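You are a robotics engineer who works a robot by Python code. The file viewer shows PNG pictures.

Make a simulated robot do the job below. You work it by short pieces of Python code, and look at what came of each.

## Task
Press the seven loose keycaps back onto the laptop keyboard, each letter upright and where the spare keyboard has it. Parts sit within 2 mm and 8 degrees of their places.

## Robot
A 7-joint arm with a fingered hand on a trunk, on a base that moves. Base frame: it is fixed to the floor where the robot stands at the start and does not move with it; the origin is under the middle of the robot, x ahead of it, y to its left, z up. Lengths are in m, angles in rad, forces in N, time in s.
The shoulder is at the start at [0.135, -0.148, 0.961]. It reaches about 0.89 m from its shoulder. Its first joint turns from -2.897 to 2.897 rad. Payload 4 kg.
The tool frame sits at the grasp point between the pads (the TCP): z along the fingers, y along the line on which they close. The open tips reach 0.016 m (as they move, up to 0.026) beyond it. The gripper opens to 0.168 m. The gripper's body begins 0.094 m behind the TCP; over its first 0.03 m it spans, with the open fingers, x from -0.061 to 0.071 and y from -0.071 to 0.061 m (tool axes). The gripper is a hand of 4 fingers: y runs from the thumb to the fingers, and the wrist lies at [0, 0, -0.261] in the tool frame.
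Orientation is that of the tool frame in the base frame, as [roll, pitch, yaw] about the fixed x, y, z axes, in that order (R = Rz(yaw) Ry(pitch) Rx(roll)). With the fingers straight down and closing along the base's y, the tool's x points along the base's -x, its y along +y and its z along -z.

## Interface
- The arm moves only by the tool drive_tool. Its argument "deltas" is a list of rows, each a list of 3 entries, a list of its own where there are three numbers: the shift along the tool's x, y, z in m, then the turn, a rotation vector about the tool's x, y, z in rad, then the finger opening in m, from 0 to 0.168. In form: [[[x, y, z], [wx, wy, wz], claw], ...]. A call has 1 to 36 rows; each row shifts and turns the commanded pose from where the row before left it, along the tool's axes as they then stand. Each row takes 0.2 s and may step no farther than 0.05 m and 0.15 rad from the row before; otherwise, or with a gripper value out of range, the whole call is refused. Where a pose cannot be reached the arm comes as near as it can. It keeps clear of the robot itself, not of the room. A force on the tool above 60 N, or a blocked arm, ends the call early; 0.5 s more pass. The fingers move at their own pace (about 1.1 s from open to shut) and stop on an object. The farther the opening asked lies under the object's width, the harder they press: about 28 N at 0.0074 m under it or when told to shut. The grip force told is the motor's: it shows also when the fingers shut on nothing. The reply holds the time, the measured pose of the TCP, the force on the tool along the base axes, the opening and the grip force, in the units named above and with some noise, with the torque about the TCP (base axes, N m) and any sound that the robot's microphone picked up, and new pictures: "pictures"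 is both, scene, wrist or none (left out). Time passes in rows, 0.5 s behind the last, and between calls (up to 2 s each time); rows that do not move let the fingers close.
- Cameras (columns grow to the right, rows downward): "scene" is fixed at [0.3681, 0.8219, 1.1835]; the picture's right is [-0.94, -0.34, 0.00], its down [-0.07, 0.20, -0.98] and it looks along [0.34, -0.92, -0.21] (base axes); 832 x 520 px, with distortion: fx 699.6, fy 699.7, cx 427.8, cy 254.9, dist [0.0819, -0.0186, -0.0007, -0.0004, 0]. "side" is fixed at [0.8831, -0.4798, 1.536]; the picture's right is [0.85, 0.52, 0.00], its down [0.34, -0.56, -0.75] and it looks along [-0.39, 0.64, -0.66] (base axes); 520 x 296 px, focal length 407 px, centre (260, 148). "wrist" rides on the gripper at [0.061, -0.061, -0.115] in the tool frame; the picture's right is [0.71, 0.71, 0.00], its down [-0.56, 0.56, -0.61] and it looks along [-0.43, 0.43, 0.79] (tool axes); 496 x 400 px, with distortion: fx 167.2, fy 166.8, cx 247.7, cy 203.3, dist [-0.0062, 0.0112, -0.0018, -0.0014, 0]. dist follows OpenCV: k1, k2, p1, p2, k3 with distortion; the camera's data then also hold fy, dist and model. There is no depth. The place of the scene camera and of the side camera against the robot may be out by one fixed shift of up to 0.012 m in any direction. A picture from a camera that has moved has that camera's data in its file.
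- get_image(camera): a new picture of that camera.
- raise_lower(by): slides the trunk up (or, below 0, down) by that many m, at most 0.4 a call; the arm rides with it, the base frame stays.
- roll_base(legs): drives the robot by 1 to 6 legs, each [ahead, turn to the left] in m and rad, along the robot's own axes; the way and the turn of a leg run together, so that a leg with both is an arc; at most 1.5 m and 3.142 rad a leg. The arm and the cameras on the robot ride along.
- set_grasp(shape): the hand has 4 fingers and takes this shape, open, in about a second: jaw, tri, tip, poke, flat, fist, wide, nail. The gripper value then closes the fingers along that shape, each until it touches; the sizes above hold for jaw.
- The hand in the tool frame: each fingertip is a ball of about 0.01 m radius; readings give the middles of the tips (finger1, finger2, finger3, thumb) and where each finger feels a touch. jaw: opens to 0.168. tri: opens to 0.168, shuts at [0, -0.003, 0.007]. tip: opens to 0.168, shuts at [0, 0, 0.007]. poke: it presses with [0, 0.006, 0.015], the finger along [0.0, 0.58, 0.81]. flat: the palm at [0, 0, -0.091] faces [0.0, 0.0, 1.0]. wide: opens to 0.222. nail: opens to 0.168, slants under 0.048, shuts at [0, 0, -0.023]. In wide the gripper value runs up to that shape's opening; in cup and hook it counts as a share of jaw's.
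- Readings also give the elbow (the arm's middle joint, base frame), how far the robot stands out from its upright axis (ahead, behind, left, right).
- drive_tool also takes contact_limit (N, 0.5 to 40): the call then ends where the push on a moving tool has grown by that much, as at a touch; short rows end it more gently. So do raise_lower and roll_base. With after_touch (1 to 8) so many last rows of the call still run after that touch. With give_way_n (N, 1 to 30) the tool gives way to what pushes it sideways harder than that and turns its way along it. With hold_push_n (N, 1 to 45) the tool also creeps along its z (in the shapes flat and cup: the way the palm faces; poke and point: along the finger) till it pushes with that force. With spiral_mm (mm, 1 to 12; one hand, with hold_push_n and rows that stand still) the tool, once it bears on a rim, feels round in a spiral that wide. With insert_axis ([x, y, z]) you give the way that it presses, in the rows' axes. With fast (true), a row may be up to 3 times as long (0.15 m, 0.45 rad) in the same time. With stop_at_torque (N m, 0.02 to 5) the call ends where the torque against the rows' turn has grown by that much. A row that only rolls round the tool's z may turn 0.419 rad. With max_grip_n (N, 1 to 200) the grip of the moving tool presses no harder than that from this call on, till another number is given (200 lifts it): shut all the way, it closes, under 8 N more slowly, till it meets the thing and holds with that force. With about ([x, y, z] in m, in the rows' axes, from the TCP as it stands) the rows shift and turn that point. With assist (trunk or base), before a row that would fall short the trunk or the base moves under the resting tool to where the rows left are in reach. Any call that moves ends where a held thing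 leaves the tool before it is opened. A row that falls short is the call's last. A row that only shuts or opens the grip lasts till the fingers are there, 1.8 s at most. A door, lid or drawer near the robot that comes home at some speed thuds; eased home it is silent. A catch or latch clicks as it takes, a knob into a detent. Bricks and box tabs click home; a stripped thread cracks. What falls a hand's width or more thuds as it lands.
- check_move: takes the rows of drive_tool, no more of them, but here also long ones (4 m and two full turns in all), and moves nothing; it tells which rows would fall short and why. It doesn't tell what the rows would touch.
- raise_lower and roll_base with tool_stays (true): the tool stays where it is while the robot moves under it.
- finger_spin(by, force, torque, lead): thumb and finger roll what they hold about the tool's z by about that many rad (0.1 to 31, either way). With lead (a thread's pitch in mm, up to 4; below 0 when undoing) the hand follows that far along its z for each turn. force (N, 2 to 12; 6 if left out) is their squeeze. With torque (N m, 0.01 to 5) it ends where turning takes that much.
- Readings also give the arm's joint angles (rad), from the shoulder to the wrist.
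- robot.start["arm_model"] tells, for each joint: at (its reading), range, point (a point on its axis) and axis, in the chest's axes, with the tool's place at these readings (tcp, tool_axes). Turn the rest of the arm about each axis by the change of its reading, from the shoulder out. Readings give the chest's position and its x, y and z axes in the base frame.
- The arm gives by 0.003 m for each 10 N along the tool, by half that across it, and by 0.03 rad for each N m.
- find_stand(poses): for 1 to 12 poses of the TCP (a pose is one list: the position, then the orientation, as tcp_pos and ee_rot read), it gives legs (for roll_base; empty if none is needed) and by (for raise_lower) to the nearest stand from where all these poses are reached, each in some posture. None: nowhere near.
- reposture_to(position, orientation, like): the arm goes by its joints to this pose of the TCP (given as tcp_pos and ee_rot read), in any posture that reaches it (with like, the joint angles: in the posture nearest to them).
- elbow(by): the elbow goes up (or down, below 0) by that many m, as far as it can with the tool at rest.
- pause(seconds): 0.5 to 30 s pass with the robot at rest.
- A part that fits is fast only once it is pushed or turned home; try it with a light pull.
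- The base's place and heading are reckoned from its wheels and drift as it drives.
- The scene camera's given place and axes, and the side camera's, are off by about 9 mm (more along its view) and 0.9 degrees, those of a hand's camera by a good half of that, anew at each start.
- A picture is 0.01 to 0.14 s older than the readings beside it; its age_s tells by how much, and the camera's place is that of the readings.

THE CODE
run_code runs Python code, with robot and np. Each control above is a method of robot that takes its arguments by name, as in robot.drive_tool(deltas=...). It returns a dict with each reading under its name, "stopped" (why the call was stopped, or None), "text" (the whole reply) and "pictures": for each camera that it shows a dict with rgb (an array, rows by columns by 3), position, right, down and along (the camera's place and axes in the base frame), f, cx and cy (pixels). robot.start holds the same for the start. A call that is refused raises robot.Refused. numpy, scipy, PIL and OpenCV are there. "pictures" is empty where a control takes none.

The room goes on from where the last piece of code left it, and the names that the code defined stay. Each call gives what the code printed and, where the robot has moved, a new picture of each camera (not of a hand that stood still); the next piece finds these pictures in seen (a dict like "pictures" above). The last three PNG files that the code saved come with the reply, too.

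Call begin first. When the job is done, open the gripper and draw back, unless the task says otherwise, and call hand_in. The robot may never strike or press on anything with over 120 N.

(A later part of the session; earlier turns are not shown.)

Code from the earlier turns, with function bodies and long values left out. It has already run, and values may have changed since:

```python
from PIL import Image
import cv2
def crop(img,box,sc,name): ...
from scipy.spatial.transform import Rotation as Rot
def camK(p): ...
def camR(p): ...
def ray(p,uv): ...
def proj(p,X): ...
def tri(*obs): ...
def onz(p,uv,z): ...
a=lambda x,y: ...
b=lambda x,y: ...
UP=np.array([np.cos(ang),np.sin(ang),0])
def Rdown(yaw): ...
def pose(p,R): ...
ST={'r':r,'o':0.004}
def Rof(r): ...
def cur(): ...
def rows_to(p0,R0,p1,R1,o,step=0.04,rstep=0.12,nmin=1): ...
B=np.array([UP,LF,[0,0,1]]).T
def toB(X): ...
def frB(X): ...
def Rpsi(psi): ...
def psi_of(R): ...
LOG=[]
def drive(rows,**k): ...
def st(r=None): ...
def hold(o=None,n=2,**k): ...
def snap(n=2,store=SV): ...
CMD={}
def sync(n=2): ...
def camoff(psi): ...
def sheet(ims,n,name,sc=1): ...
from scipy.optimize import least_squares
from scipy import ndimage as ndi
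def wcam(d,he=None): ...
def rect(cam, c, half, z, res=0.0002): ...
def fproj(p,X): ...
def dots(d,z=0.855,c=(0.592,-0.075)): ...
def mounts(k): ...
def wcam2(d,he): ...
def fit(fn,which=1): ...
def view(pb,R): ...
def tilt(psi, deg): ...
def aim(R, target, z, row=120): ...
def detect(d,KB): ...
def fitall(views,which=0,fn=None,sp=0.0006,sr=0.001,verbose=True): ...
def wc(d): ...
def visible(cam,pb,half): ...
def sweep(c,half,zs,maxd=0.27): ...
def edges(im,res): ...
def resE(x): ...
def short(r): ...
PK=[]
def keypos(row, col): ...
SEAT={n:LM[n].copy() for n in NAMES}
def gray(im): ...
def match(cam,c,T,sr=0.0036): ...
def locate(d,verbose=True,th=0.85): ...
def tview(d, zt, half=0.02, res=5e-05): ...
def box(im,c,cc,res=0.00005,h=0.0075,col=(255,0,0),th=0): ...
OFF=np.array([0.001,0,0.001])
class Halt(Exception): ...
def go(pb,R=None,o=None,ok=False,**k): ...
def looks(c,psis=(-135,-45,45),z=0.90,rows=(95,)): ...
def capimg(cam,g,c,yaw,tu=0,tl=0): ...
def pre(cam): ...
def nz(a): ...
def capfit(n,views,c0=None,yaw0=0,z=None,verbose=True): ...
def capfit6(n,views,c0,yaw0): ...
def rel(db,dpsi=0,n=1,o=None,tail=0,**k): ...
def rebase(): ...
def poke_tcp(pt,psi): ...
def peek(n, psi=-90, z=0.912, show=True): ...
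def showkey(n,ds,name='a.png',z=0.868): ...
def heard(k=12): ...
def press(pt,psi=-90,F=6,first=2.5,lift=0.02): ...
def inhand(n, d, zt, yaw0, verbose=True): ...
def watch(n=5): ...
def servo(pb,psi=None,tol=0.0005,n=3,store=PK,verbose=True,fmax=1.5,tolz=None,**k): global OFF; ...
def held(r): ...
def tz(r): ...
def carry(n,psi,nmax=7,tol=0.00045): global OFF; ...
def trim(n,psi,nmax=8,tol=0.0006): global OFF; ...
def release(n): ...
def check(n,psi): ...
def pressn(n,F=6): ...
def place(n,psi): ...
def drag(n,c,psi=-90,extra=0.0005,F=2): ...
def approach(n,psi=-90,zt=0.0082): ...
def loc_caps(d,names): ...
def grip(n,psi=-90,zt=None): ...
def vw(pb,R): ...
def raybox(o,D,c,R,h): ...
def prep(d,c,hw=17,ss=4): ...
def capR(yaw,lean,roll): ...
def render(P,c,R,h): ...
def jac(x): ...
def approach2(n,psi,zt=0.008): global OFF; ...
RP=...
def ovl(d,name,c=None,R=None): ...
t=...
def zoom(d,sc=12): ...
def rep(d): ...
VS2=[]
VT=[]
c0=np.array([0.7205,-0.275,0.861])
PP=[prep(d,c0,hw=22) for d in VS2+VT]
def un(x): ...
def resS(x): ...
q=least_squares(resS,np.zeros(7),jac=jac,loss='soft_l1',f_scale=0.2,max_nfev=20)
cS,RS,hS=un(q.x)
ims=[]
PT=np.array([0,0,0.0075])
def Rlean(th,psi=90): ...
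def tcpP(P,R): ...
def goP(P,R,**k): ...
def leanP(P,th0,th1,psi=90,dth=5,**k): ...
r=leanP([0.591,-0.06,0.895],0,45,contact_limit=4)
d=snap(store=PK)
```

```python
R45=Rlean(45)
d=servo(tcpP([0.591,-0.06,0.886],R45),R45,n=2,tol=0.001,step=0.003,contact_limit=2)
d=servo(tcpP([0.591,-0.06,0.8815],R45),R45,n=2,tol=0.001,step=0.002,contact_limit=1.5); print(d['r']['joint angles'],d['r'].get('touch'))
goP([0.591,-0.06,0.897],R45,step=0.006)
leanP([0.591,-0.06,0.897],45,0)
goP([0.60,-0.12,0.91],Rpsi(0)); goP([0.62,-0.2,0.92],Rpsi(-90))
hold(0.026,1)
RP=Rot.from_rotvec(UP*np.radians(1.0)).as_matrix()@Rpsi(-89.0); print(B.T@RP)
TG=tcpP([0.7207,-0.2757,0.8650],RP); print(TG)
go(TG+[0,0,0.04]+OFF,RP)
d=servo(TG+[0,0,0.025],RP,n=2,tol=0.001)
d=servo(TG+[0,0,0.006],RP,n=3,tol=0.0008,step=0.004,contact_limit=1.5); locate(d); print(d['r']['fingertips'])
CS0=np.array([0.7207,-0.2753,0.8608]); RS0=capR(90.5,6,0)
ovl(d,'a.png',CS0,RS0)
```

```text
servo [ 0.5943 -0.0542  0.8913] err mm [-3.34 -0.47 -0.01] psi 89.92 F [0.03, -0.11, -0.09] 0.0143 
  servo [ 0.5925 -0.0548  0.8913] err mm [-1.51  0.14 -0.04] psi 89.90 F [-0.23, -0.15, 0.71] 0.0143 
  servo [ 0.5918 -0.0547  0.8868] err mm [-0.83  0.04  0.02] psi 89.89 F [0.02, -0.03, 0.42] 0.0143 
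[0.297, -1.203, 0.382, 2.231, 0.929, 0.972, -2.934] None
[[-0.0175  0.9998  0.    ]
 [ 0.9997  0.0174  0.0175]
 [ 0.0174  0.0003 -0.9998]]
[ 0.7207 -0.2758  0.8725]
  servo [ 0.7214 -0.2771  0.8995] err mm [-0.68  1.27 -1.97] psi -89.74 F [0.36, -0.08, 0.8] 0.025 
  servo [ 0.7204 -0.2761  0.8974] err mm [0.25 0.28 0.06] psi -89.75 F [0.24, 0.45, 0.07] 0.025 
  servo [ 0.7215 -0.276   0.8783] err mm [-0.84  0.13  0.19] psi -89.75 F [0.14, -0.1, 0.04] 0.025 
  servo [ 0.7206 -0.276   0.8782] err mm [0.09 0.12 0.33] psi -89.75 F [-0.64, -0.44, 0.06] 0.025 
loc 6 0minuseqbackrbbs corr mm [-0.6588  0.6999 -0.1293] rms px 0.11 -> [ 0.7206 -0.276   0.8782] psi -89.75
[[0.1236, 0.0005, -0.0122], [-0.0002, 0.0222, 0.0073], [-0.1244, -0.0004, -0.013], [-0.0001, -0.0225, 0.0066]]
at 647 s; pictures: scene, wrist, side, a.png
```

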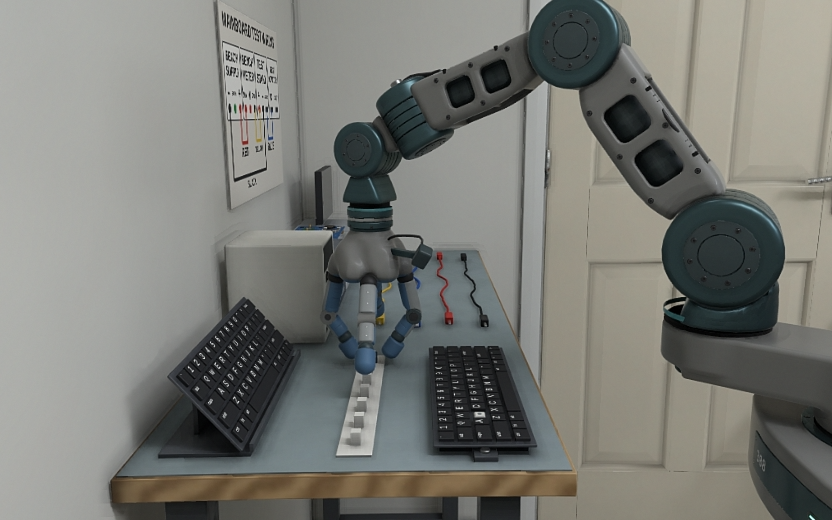

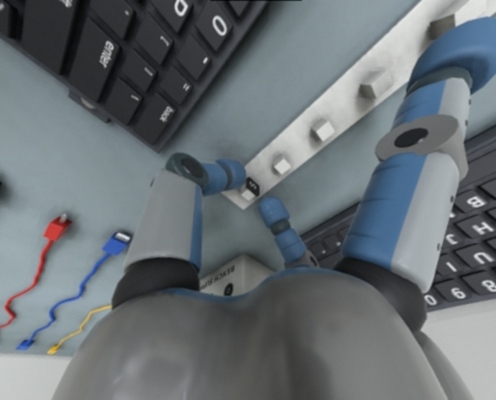

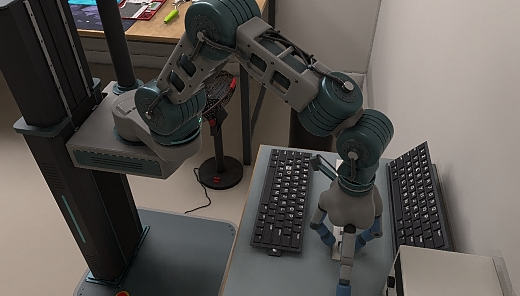

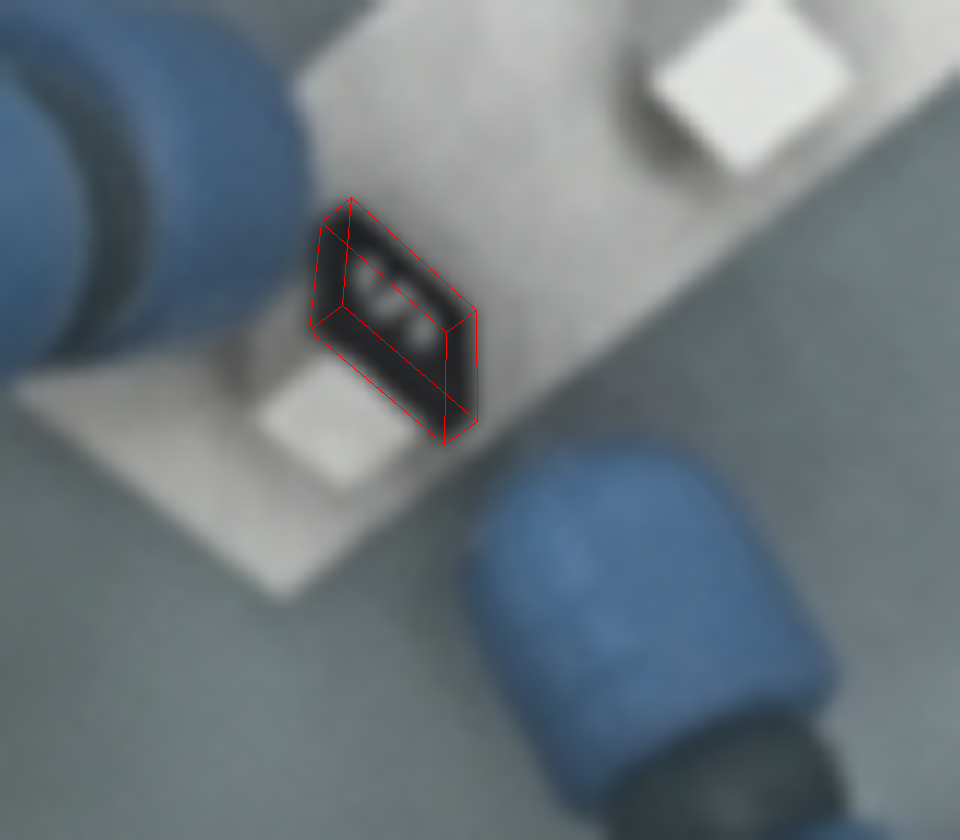

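```python
def capoff(d):
    P=prep(d,CS0,hw=13); I=P['I']; dark=np.percentile(I,1); bg=np.clip(ndi.grey_closing(I,size=(21,21))*0.7,70,None); M=np.clip((bg-I)/(bg-dark-10),0,1)
    cam=wc(d); uv=np.round(fproj(cam,frB(CS0))[0]).astype(int); rgb=cam['rgb'][uv[1]-13:uv[1]+14,uv[0]-13:uv[0]+14].astype(float)
    w=~ndi.binary_dilation(rgb[...,2]-rgb[...,0]>22,iterations=1)
    f=lambda x:((render(P,CS0+[x[0]*1e-3,x[1]*1e-3,0],RS0,np.array([0.0015,0.0075,0.0075]))-M)*w).ravel()
    j=lambda x:np.array([(f(x+e*0.15)-f(x-e*0.15))/0.3 for e in np.eye(2)]).T
    q=least_squares(f,np.zeros(2),jac=j,loss='soft_l1',f_scale=0.2,max_nfev=12); return q.x
print(capoff(PK[-1]))
d=servo(TG+[0,0,0.0003],RP,n=14,tol=0.00045,tolz=0.0007,step=0.002,contact_limit=1.5); p=locate(d); e=capoff(d); print(e)
err=(TG-p)[:2]*1000+e; print('err',err)
assert abs(err[1])<0.6 and abs(err[0])<0.8
r=hold(0.0,1,max_grip_n=1.5); print(r['opening'],r.get('touch'))
for k in range(3):
    d=snap(n=2,store=PK); rep(d); print('   ',d['r'].get('touch'))
ovl(d,'a.png',CS0,RS0)
```

```text
[-0.3526 -0.0733]
  servo [ 0.7205 -0.275   0.8723] err mm [ 0.2  -0.88  0.47] psi -89.74 F [0.3, 0.35, 0.0] 0.025 
  servo [ 0.7196 -0.2761  0.8725] err mm [1.11 0.24 0.29] psi -89.72 F [-0.19, -0.88, 0.5] 0.025 
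  servo [ 0.7197 -0.2761  0.8734] err mm [ 1.04  0.28 -0.64] psi -89.73 F [-0.49, -0.27, -0.04] 0.025 
  servo [ 0.7207 -0.2762  0.8735] err mm [-0.03  0.33 -0.7 ] psi -89.74 F [-0.37, 0.07, -0.26] 0.025 
loc 6 0minuseqbackrbbs corr mm [ 0.7478 -0.3269 -0.8041] rms px 0.13 -> [ 0.7207 -0.2762  0.8735] psi -89.74
[-0.4135 -0.1708]
err [-0.4401  0.1543]
0.0121 [None, [-0.0005, 0.0063, 0.0068], None, [-0.0002, -0.0076, 0.0072]]
[ 0.7209 -0.2762  0.8731] 0.0127 [-0.22, -0.06, 0.23] [[0.7275, -0.2761, 0.8668], [0.7138, -0.2758, 0.8662]] None
    [None, [0.0, 0.0065, 0.0063], None, [0.0004, -0.0072, 0.0069]]
[ 0.7209 -0.2763  0.873 ] 0.0127 [-0.29, -0.06, -0.33] [[0.7288, -0.2762, 0.8667], [0.7128, -0.2761, 0.8657]] None
    [None, [-0.0001, 0.0079, 0.0064], None, [0.0001, -0.0082, 0.0073]]
[ 0.7209 -0.2763  0.8731] 0.0127 [-0.15, 0.33, -0.65] [[0.7285, -0.2763, 0.866], [0.7126, -0.2762, 0.8668]] None
    [None, [-0.0002, 0.0075, 0.0071], None, [0.0, -0.0084, 0.0062]]
at 653 s; pictures: scene, wrist, side, a.png
```

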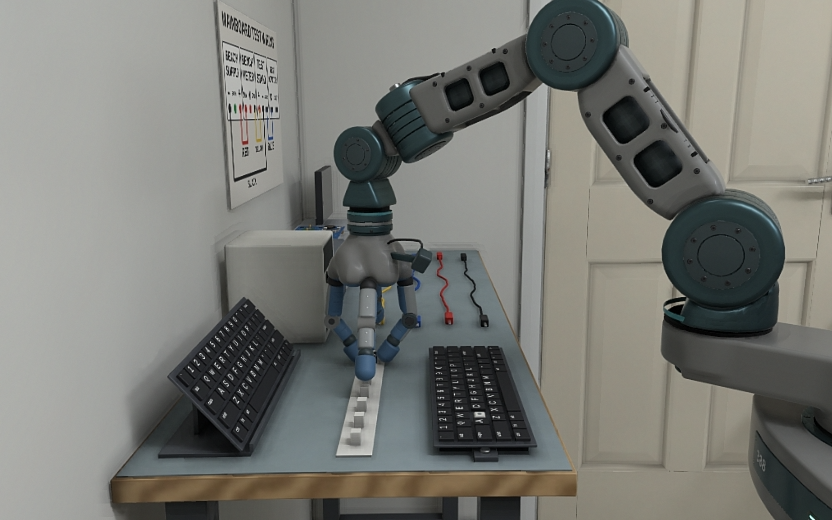

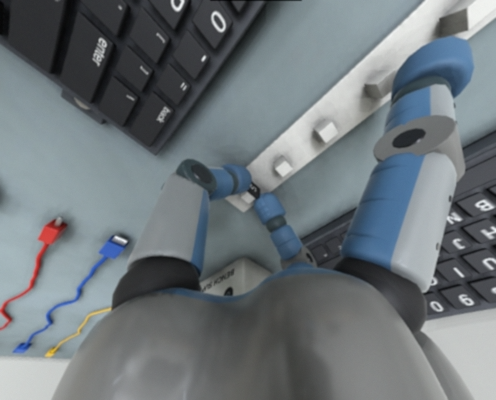

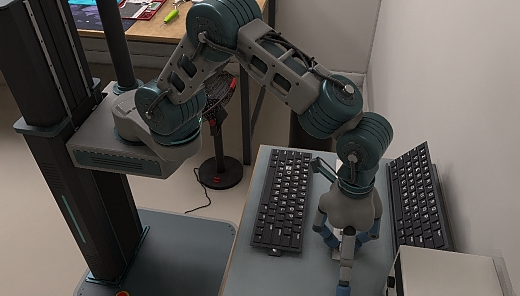

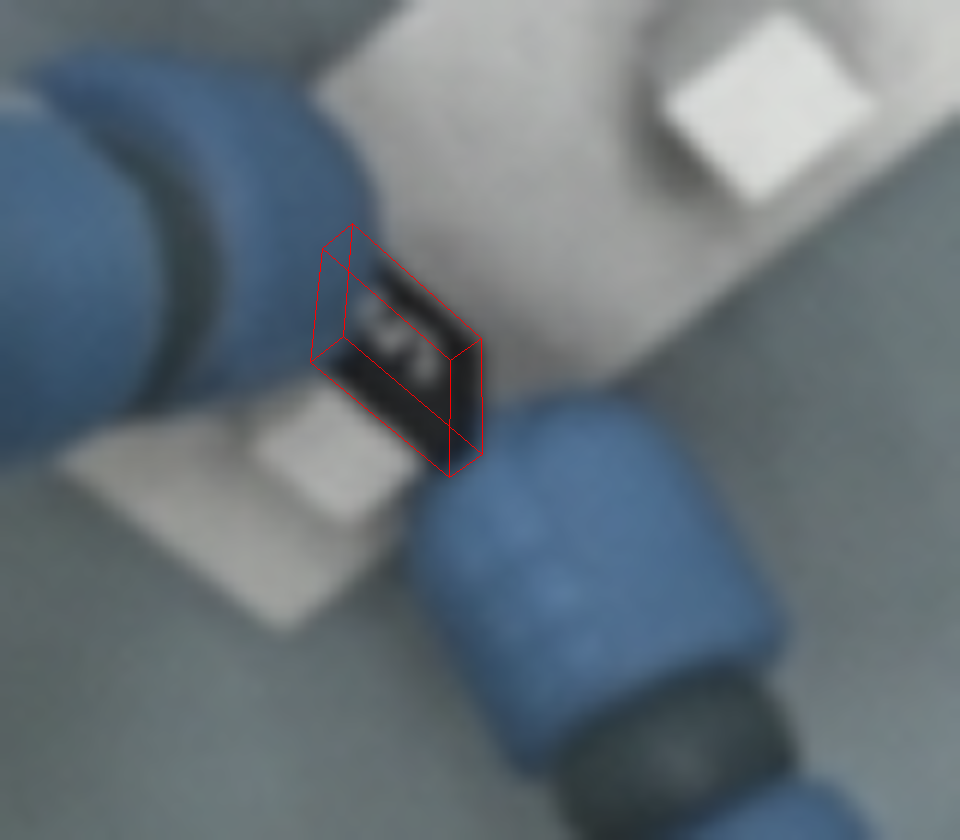

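```python
d=PK[-1]; CCT=d['RR'].T@(frB(CS0)-d['pp']); RCT=d['RR'].T@B@RS0; print(CCT)
def chk(r,s=''):
    print(s,r['time'],r['opening'],r.get('touch')); assert held(r)
c0=toB(CMD['p'])
r=go(c0+[0.0004,0.002,0.002],step=0.001); chk(r)
r=go(c0+[0.0004,0.005,0.004],step=0.002); chk(r)
d=snap(n=1,store=PK); locate(d,verbose=False); ovh(d,'c.png'); chk(d['r'])
t=d['r']['touch']; assert abs(t[1][0]-t[3][0])<0.0025
r=go(c0+[0.0,0.006,0.022],step=0.007); chk(r)
r=goP([0.60,-0.17,0.892],Rpsi(-90),step=0.035); chk(r,'over keys')
r=goP([0.595,-0.11,0.892],Rpsi(0),rstep=0.149); chk(r)
r=goP([0.591,-0.06,0.892],Rpsi(90),rstep=0.149); chk(r)
r=leanP([0.591,-0.06,0.890],0,45,dth=7); chk(r,'leaned')
d=snap(n=1,store=PK); locate(d); chk(d['r']); print('P',toB(d['pp']+d['RR']@PT))
ovh(d,'a.png'); Image.fromarray(zoom(d,16)).save('b.png')
```

```text
[ 0.0007 -0.0003  0.0123]
 654.3 0.0128 [None, [0.0003, 0.0071, 0.0076], None, [0.0002, -0.0076, 0.0072]]
 655.0 0.0128 [None, [0.0004, 0.0078, 0.0071], None, [0.0006, -0.0082, 0.0073]]
Traceback (most recent call last):
  File "code69", line 8, in <module>
    d=snap(n=1,store=PK); locate(d,verbose=False); ovh(d,'c.png'); chk(d['r'])
                                                   ^^^
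NameError: name 'ovh' is not defined
at 655 s; pictures: scene, wrist, side
```

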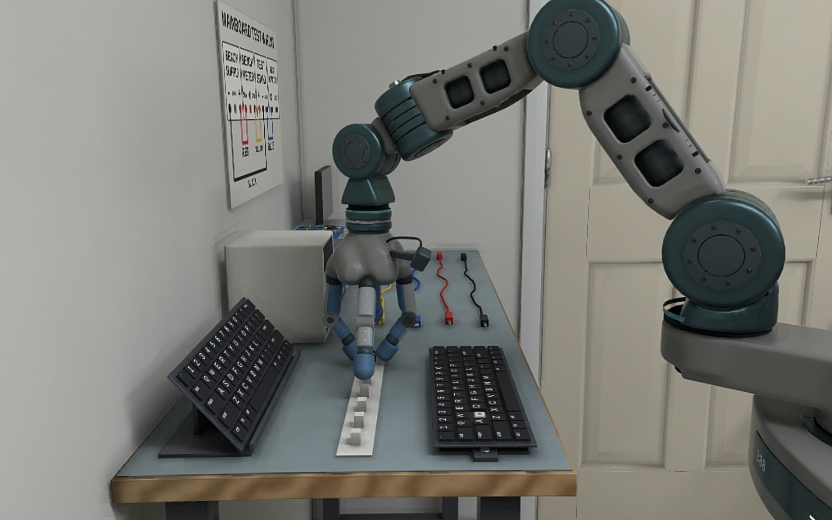

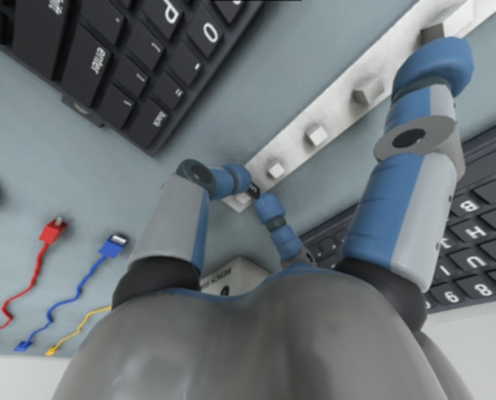

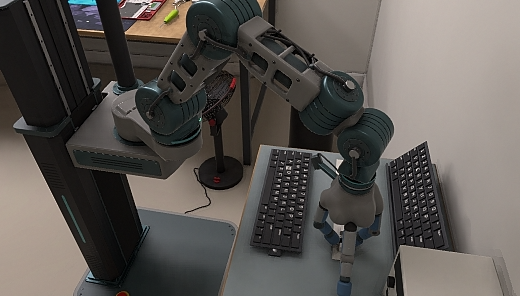

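```python
def ovh(d,name):
    ovl(d,name,toB(d['pp']+d['RR']@CCT),B.T@d['RR']@RCT)
ovh(PK[-1],'c.png')
r=go(c0+[0.0,0.006,0.022],step=0.007); chk(r)
r=goP([0.60,-0.17,0.892],Rpsi(-90),step=0.035); chk(r,'over keys')
r=goP([0.595,-0.11,0.892],Rpsi(0),rstep=0.149); chk(r)
r=goP([0.591,-0.06,0.892],Rpsi(90),rstep=0.149); chk(r)
r=leanP([0.591,-0.06,0.890],0,45,dth=7); chk(r,'leaned')
d=snap(n=1,store=PK); locate(d); chk(d['r']); print('P',toB(d['pp']+d['RR']@PT))
ovh(d,'a.png'); Image.fromarray(zoom(d,16)).save('b.png')
```

```text
656.3 0.0128 [None, [-0.0002, 0.0062, 0.0074], None, [0.0005, -0.008, 0.0067]]
over keys 657.8 0.0128 [None, [0.0007, 0.0069, 0.0067], None, [-0.0002, -0.0076, 0.0071]]
 660.3 0.0128 [None, [0.0001, 0.0067, 0.0067], None, [0.0, -0.0077, 0.0072]]
 663.0 0.0128 [None, [0.0005, 0.0067, 0.0065], None, [-0.0001, -0.0076, 0.0073]]
leaned 664.9 0.0128 [None, [-0.0004, 0.0068, 0.0075], None, [0.0003, -0.0078, 0.0068]]
loc 23 3456789TYUIGHJKXCVBNMcapsshift corr mm [-0.7351 -0.9704 -0.7001] rms px 0.10 -> [ 0.5929 -0.0546  0.8952] psi 89.35
 665.3 0.0128 [None, [-0.0003, 0.0069, 0.0077], None, [0.0, -0.0074, 0.0069]]
P [ 0.5928 -0.0599  0.8899]
at 665 s; pictures: scene, wrist, side, c.png, a.png, b.png
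```

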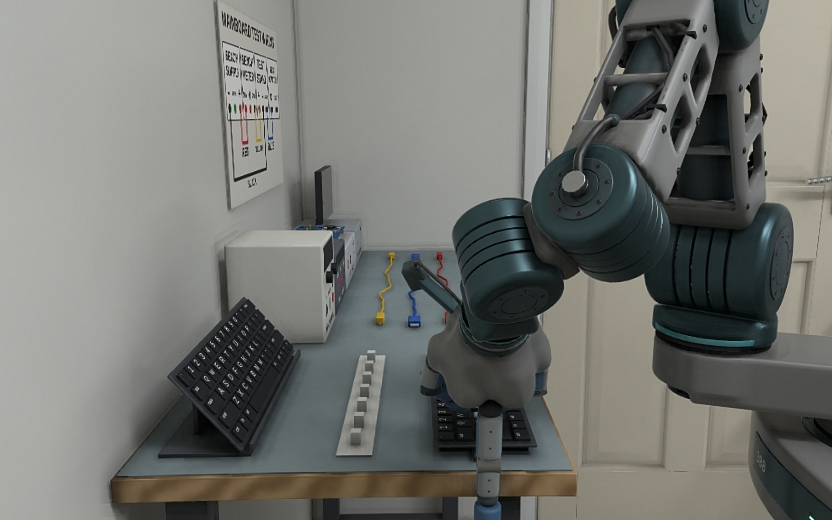

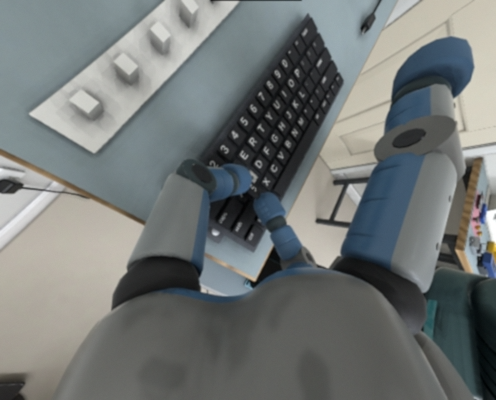

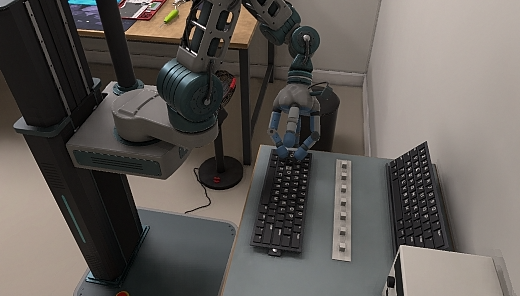

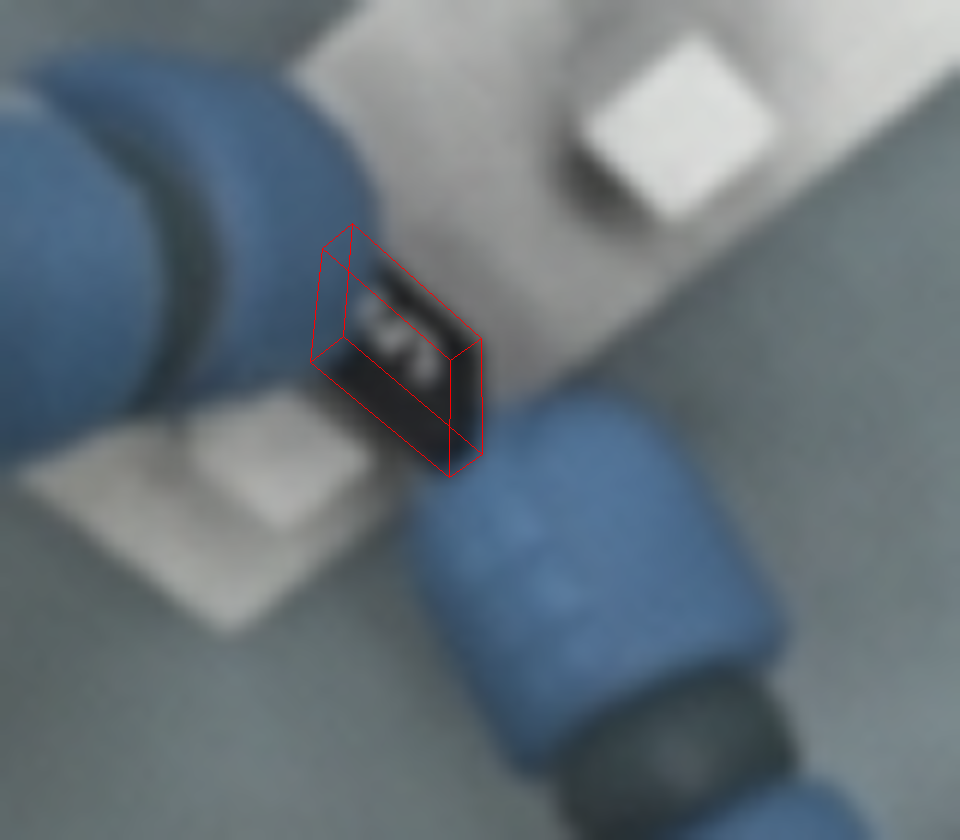

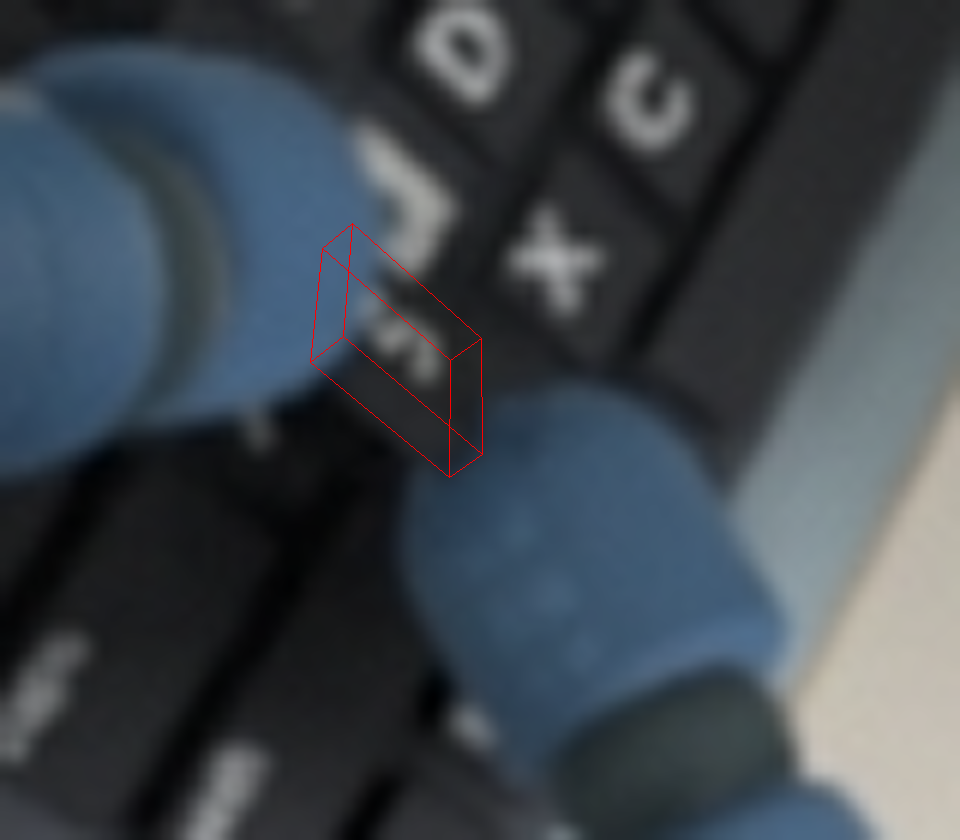

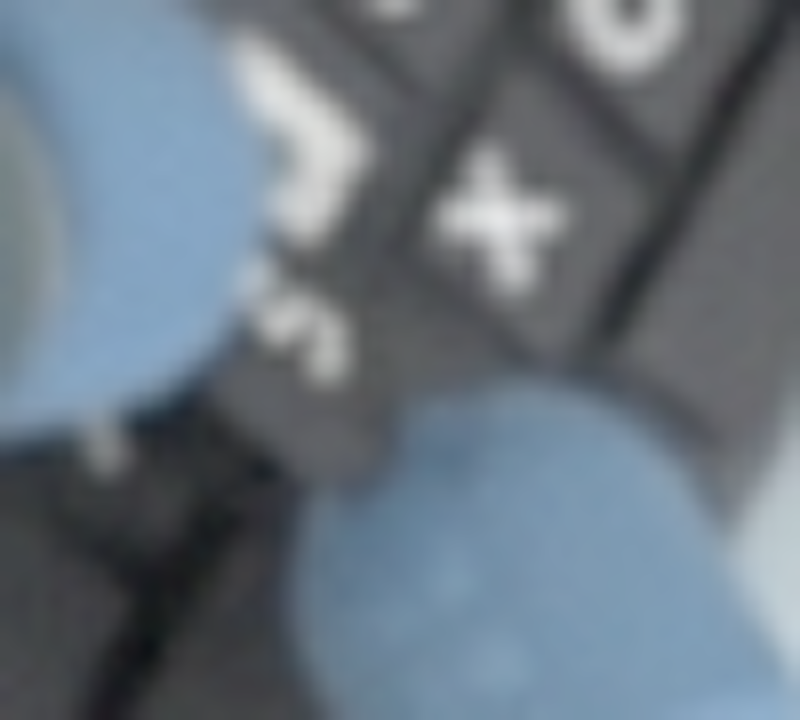

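```python
R45=Rlean(45,90.5)
PR=[0.5907,-0.0575,0.8808]
d=servo(tcpP(np.array(PR)+[0,0,0.003],R45),R45,n=2,tol=0.0008,step=0.003); chk(d['r'])
d=servo(tcpP(PR,R45),R45,n=4,tol=0.0007,step=0.0015,fmax=2.5); chk(d['r'])
r=hold(0.024,1); d=snap(n=1,store=PK); locate(d,verbose=False); Image.fromarray(zoom(d,14)).save('c.png')
goP([0.5907,-0.0575,0.899],R45,step=0.006)
leanP([0.5907,-0.0575,0.902],45,0,dth=7)
goP([0.60,-0.07,0.915],Rpsi(0)); hold(0.06,1)
ds=[]
for psi in (0,-45,-90):
    R=Rpsi(psi); go(aim(R,SEAT['A'],0.908,115)+OFF,R); d=snap(store=PK); locate(d,verbose=False); ds.append(d)
showkey('A',ds[1:],z=0.870)
```

```text
servo [ 0.5934 -0.0528  0.8884] err mm [-2.74  0.62  0.75] psi 89.88 F [-0.08, 0.28, 0.06] 0.0128 [None, [0.0006, 0.007, 0.0065], None, [0.0003, -0.0085, 0.0074]]
  servo [ 0.5913 -0.0517  0.8882] err mm [-0.58 -0.45  0.87] psi 89.98 F [0.28, 0.12, -0.47] 0.0128 [None, [0.0003, 0.0069, 0.0073], None, [-0.0004, -0.0076, 0.0068]]
 667.5 0.0128 [None, [0.0003, 0.0069, 0.0073], None, [-0.0004, -0.0076, 0.0068]]
  servo [ 0.5909 -0.0525  0.8857] err mm [-0.17  0.29  0.42] psi 89.87 F [0.26, -0.2, 0.2] 0.0128 [None, [0.0, 0.0076, 0.0063], None, [-0.0001, -0.0085, 0.0078]]
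 668.9 0.0128 [None, [0.0, 0.0076, 0.0063], None, [-0.0001, -0.0085, 0.0078]]
at 683 s; pictures: scene, wrist, side, c.png, a.png
```

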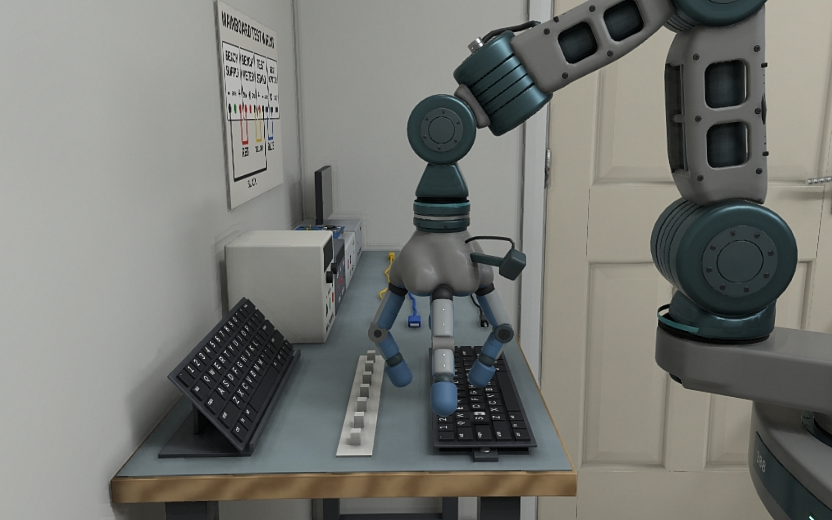

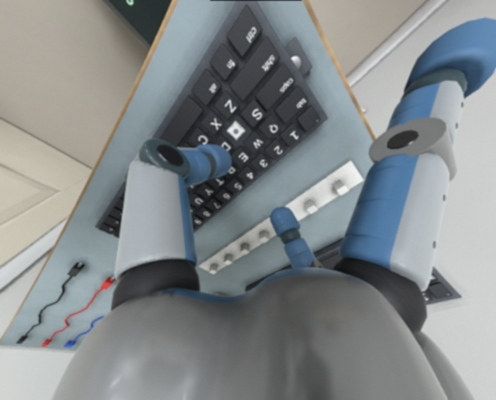

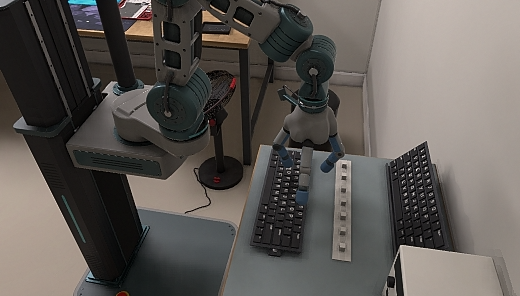

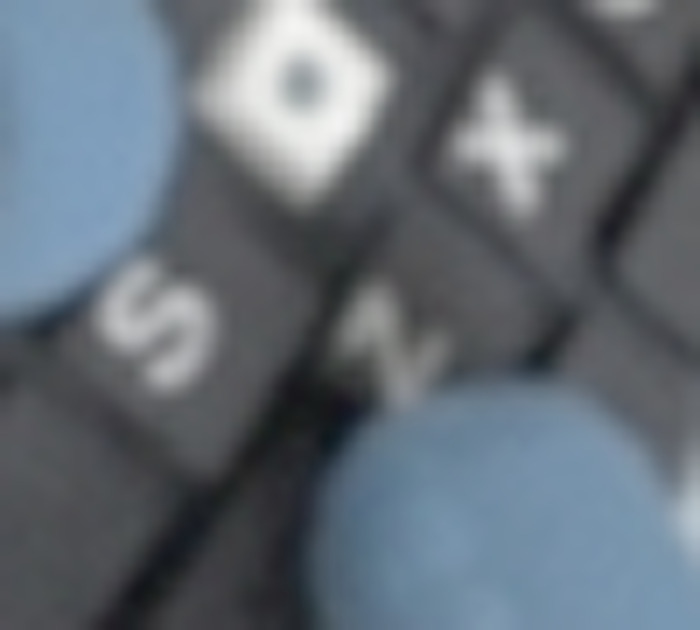

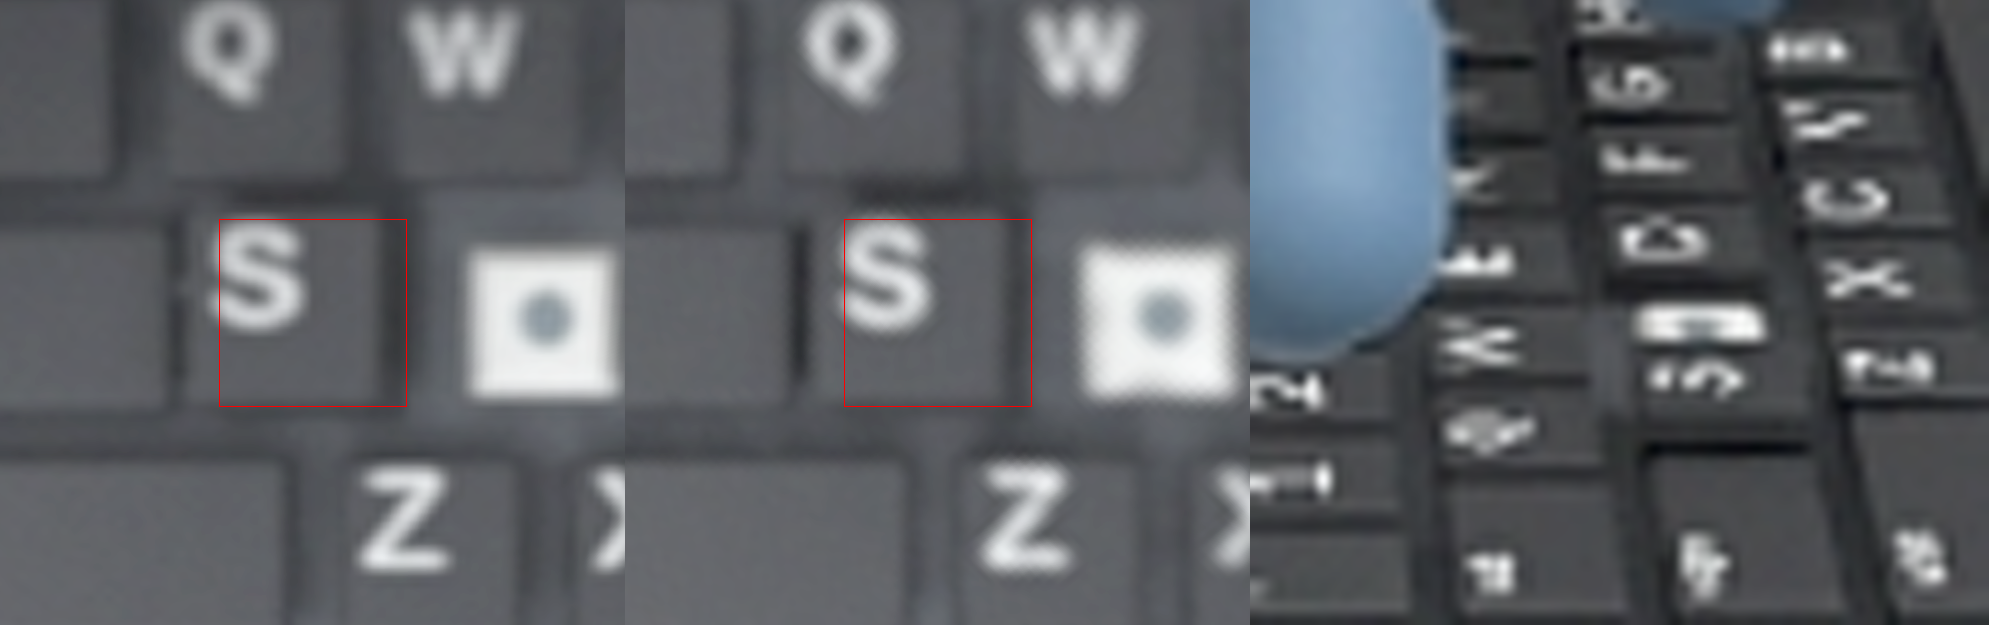

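```python
c,y,ncc=capfit('S',ds,c0=SEAT['A']+[0,0.002,0.002],verbose=False); cS,yS,sl=capfit6('S',ds,c,y)
def slide(n,c,v,psi=-90,F=1.5,dl=0.002):
    p=toB(CMD['p']); go([p[0],p[1],max(p[2],0.92)])
    if ST['r']['shape']!='poke': ST['r']=robot.set_grasp(shape='poke'); hold(0.0,1,max_grip_n=200)
    n0=len(LOG)
    go(poke_tcp(c+[0,0,0.02],psi)+OFF,psi)
    d=servo(poke_tcp(c+[0,0,0.005],psi),psi,n=4,tol=0.0008,tolz=0.0015)
    r=go(toB(CMD['p'])-[0,0,0.009],step=0.0004,contact_limit=1.2,ok=True); st()
    r=hold(n=3,hold_push_n=F,insert_axis=[0,0,1]); st()
    L=np.linalg.norm(v); k=int(np.ceil(L/dl))
    for i in range(k):
        r=rel(np.array(v)/k,0,n=4,tail=2,hold_push_n=F,insert_axis=[0,0,1]); st()
        if r.get('heard') or np.linalg.norm(r['mean force'])>5: break
    r=rel([0,0,0.02],n=5); rebase(); print('heard',heard(len(LOG)-n0))
    ds=[peek(n,-90),peek(n,-45)]; return ds
ds=slide('S',cS.copy(),[SEAT['S'][0]-cS[0],-0.009,0])
c,y,ncc=capfit('S',ds,c0=cS+[0,-0.008,0],verbose=False); cS,yS,sl=capfit6('S',ds,c,y); showkey('S',ds,z=0.870)
```

```text
S off [ 0.45 21.2   3.85] yaw -0.1 slope u,l [-0.025  0.119] ncc 0.992
  servo [ 0.5938 -0.0579  0.8924] err mm [-1.39 -1.99  1.75] psi -90.39 F [-0.34, 0.45, -0.4] 0.0001 
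  servo [ 0.5925 -0.0594  0.894 ] err mm [-0.01 -0.48  0.13] psi -90.38 F [0.65, -0.96, 0.1] 0.0001 
STOPPED stopped in row 14: the force on the tool changed by as much as was asked; the commanded pose now lies on the row's line, as far along as the tool got []
t 692.1 B [ 0.5939 -0.0602  0.8892] psi -90.39 z [ 0.0066  0.003  -1.    ] F [-0.2, -0.6, 1.5] op 0.0001 g 0.1 stop stopped in row 14: the force on the tool changed by as much as was asked; the commanded pose now lies on the row's line, as far along as the tool got {'touch': [None, None, None, [-0.0011, -0.0003, 0.0177]]}
t 692.9 B [ 0.5939 -0.0602  0.8892] psi -90.39 z [ 0.0066  0.003  -1.    ] F [-0.04, -0.13, 1.28] op 0.0001 g 0.1 stop None {'touch': [None, None, None, [-0.0014, -0.001, 0.018]]}
t 694.4 B [ 0.5922 -0.0623  0.8884] psi -90.39 z [ 0.0066  0.003  -1.    ] F [-0.68, -0.04, 0.67] op 0.0001 g 0.1 stop None {'touch': [None, None, None, [0.0006, -0.0013, 0.018]]}
t 695.8 B [ 0.5922 -0.0636  0.8902] psi -90.39 z [ 0.0066  0.003  -1.    ] F [-0.24, 0.34, 0.91] op 0.0001 g 0.0 stop None {'touch': [None, None, None, [0.0034, -0.0006, 0.0182]]}
t 697.4 B [ 0.5927 -0.0669  0.8897] psi -90.39 z [ 0.0066  0.003  -1.    ] F [-0.19, 0.14, 0.98] op 0.0001 g 0.0 stop None {'touch': [None, None, None, [0.0058, -0.0011, 0.0177]]}
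t 698.9 B [ 0.5918 -0.0689  0.8892] psi -90.39 z [ 0.0066  0.003  -1.    ] F [-0.28, 0.4, 1.73] op 0.0001 g 0.1 stop None {'touch': [None, None, None, [0.0064, -0.0004, 0.018]]}
t 700.3 B [ 0.5918 -0.0705  0.8902] psi -90.39 z [ 0.0066  0.003  -1.    ] F [-0.09, -0.03, 2.06] op 0.0001 g 0.0 stop None {'touch': [None, None, None, [0.0037, -0.0012, 0.0178]]}
heard []
S off [-0.79 11.23  3.52] yaw 0.5 slope u,l [0.014 0.166] ncc 0.992
at 705 s; pictures: scene, wrist, side, a.png
```

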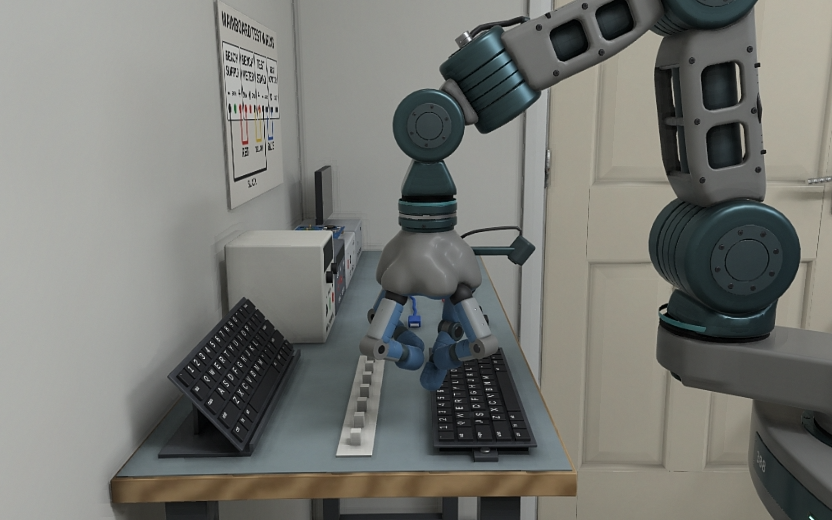

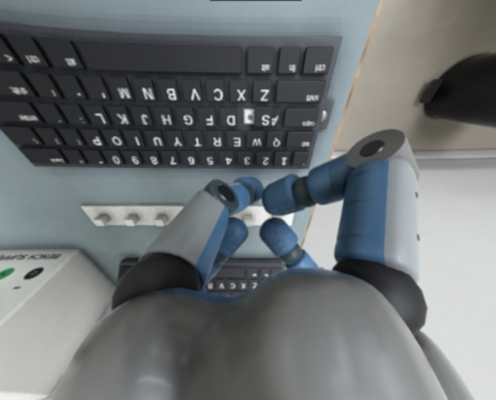

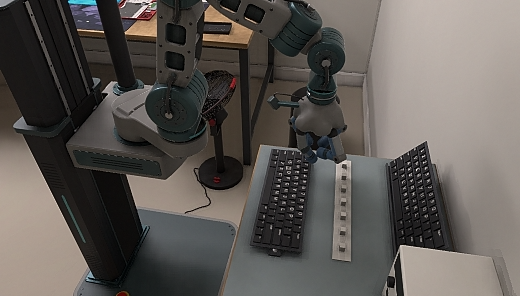

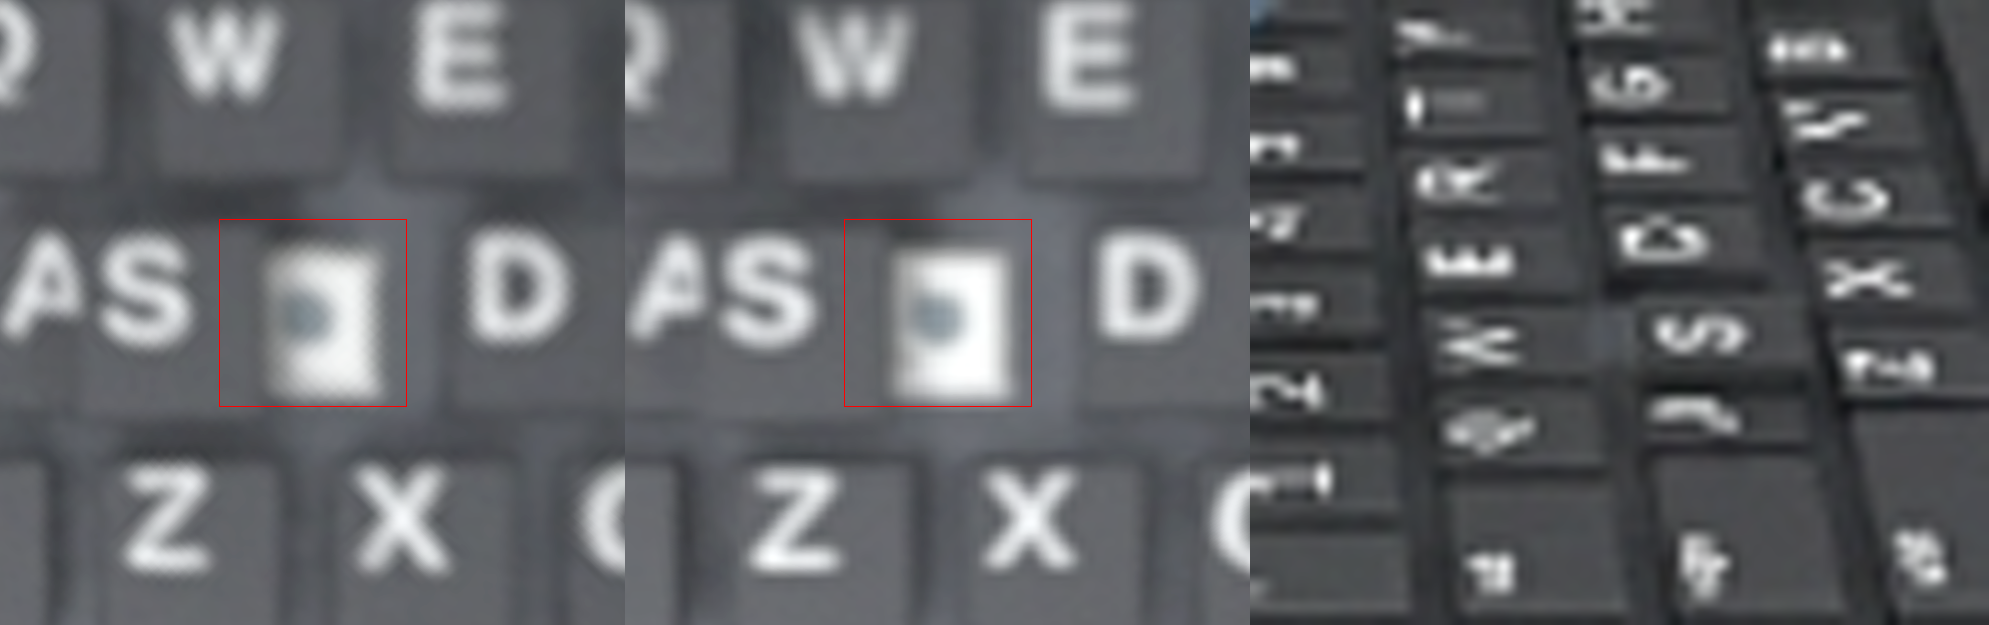

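```python
ds=slide('S',cS+[0,-0.001,0],[0.0012,-0.0112,0],dl=0.0016)
c,y,ncc=capfit('S',ds,c0=SEAT['S']+[0,0.001,0],verbose=False); cS,yS,sl=capfit6('S',ds,c,y); showkey('S',ds,z=0.868)
```

```text
servo [ 0.5914 -0.0701  0.8939] err mm [-0.19 -0.77 -0.12] psi -90.10 F [0.15, -0.06, 0.03] 0.0001 
STOPPED stopped in row 15: the force on the tool changed by as much as was asked; the commanded pose now lies on the row's line, as far along as the tool got []
t 712.3 B [ 0.5917 -0.0699  0.8894] psi -90.10 z [-0.0016 -0.004  -1.    ] F [-0.4, 0.8, 1.0] op 0.0001 g 0.0 stop stopped in row 15: the force on the tool changed by as much as was asked; the commanded pose now lies on the row's line, as far along as the tool got {'touch': [None, None, None, [0.0045, -0.0008, 0.0173]]}
t 713.2 B [ 0.592  -0.0701  0.8883] psi -90.10 z [-0.0016 -0.004  -1.    ] F [0.0, -0.41, 0.79] op 0.0001 g 0.1 stop None {'touch': [None, None, None, [0.0045, 0.0, 0.0166]]}
t 714.5 B [ 0.5907 -0.0711  0.889 ] psi -90.10 z [-0.0016 -0.002  -1.    ] F [0.09, 0.55, 1.91] op 0.0001 g 0.1 stop None {'touch': [None, None, None, [0.0031, 0.0004, 0.0183]]}
t 716.1 B [ 0.591  -0.0718  0.8894] psi -89.99 z [ 0.0006 -0.004  -1.    ] F [-0.44, -0.08, 3.28] op 0.0001 g 0.0 stop None {'touch': [None, None, None, [0.0044, -0.0008, 0.0176]]}
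t 717.6 B [ 0.5907 -0.0735  0.8887] psi -89.99 z [-0.0006 -0.006  -1.    ] F [0.1, 0.08, 0.62] op 0.0001 g 0.1 stop None {'touch': [None, None, None, [0.0063, 0.0001, 0.0168]]}
t 718.9 B [ 0.5913 -0.0749  0.888 ] psi -89.99 z [-0.0006 -0.004  -1.    ] F [-0.09, 0.74, 1.11] op 0.0001 g 0.1 stop None {'touch': [None, None, None, [0.0067, -0.0012, 0.0176]]}
t 720.3 B [ 0.591  -0.0763  0.8872] psi -89.99 z [-0.0006 -0.004  -1.    ] F [0.2, 0.55, 0.82] op 0.0001 g 0.1 stop None {'touch': [None, None, None, [0.0058, -0.0001, 0.0167]]}
t 722.0 B [ 0.5906 -0.0774  0.8881] psi -89.99 z [-0.0006 -0.004  -1.    ] F [-0.3, 0.02, 2.05] op 0.0001 g 0.1 stop None {'touch': [None, None, None, [0.0057, -0.0017, 0.0177]]}
t 723.4 B [ 0.5915 -0.0787  0.8871] psi -89.99 z [-0.0006 -0.004  -1.    ] F [-0.21, 0.3, 1.83] op 0.0001 g 0.1 stop None {'touch': [None, None, None, [0.0053, -0.0009, 0.0159]]}
t 725.1 B [ 0.5907 -0.0792  0.8874] psi -89.99 z [-0.0006 -0.004  -1.    ] F [-0.15, 0.01, 1.62] op 0.0001 g 0.0 stop None {'touch': [None, None, None, [0.0054, -0.002, 0.0167]]}
heard []
S off [-2.01  6.7   3.06] yaw -0.8 slope u,l [0.046 0.228] ncc 0.994
at 730 s; pictures: scene, wrist, side, a.png
```

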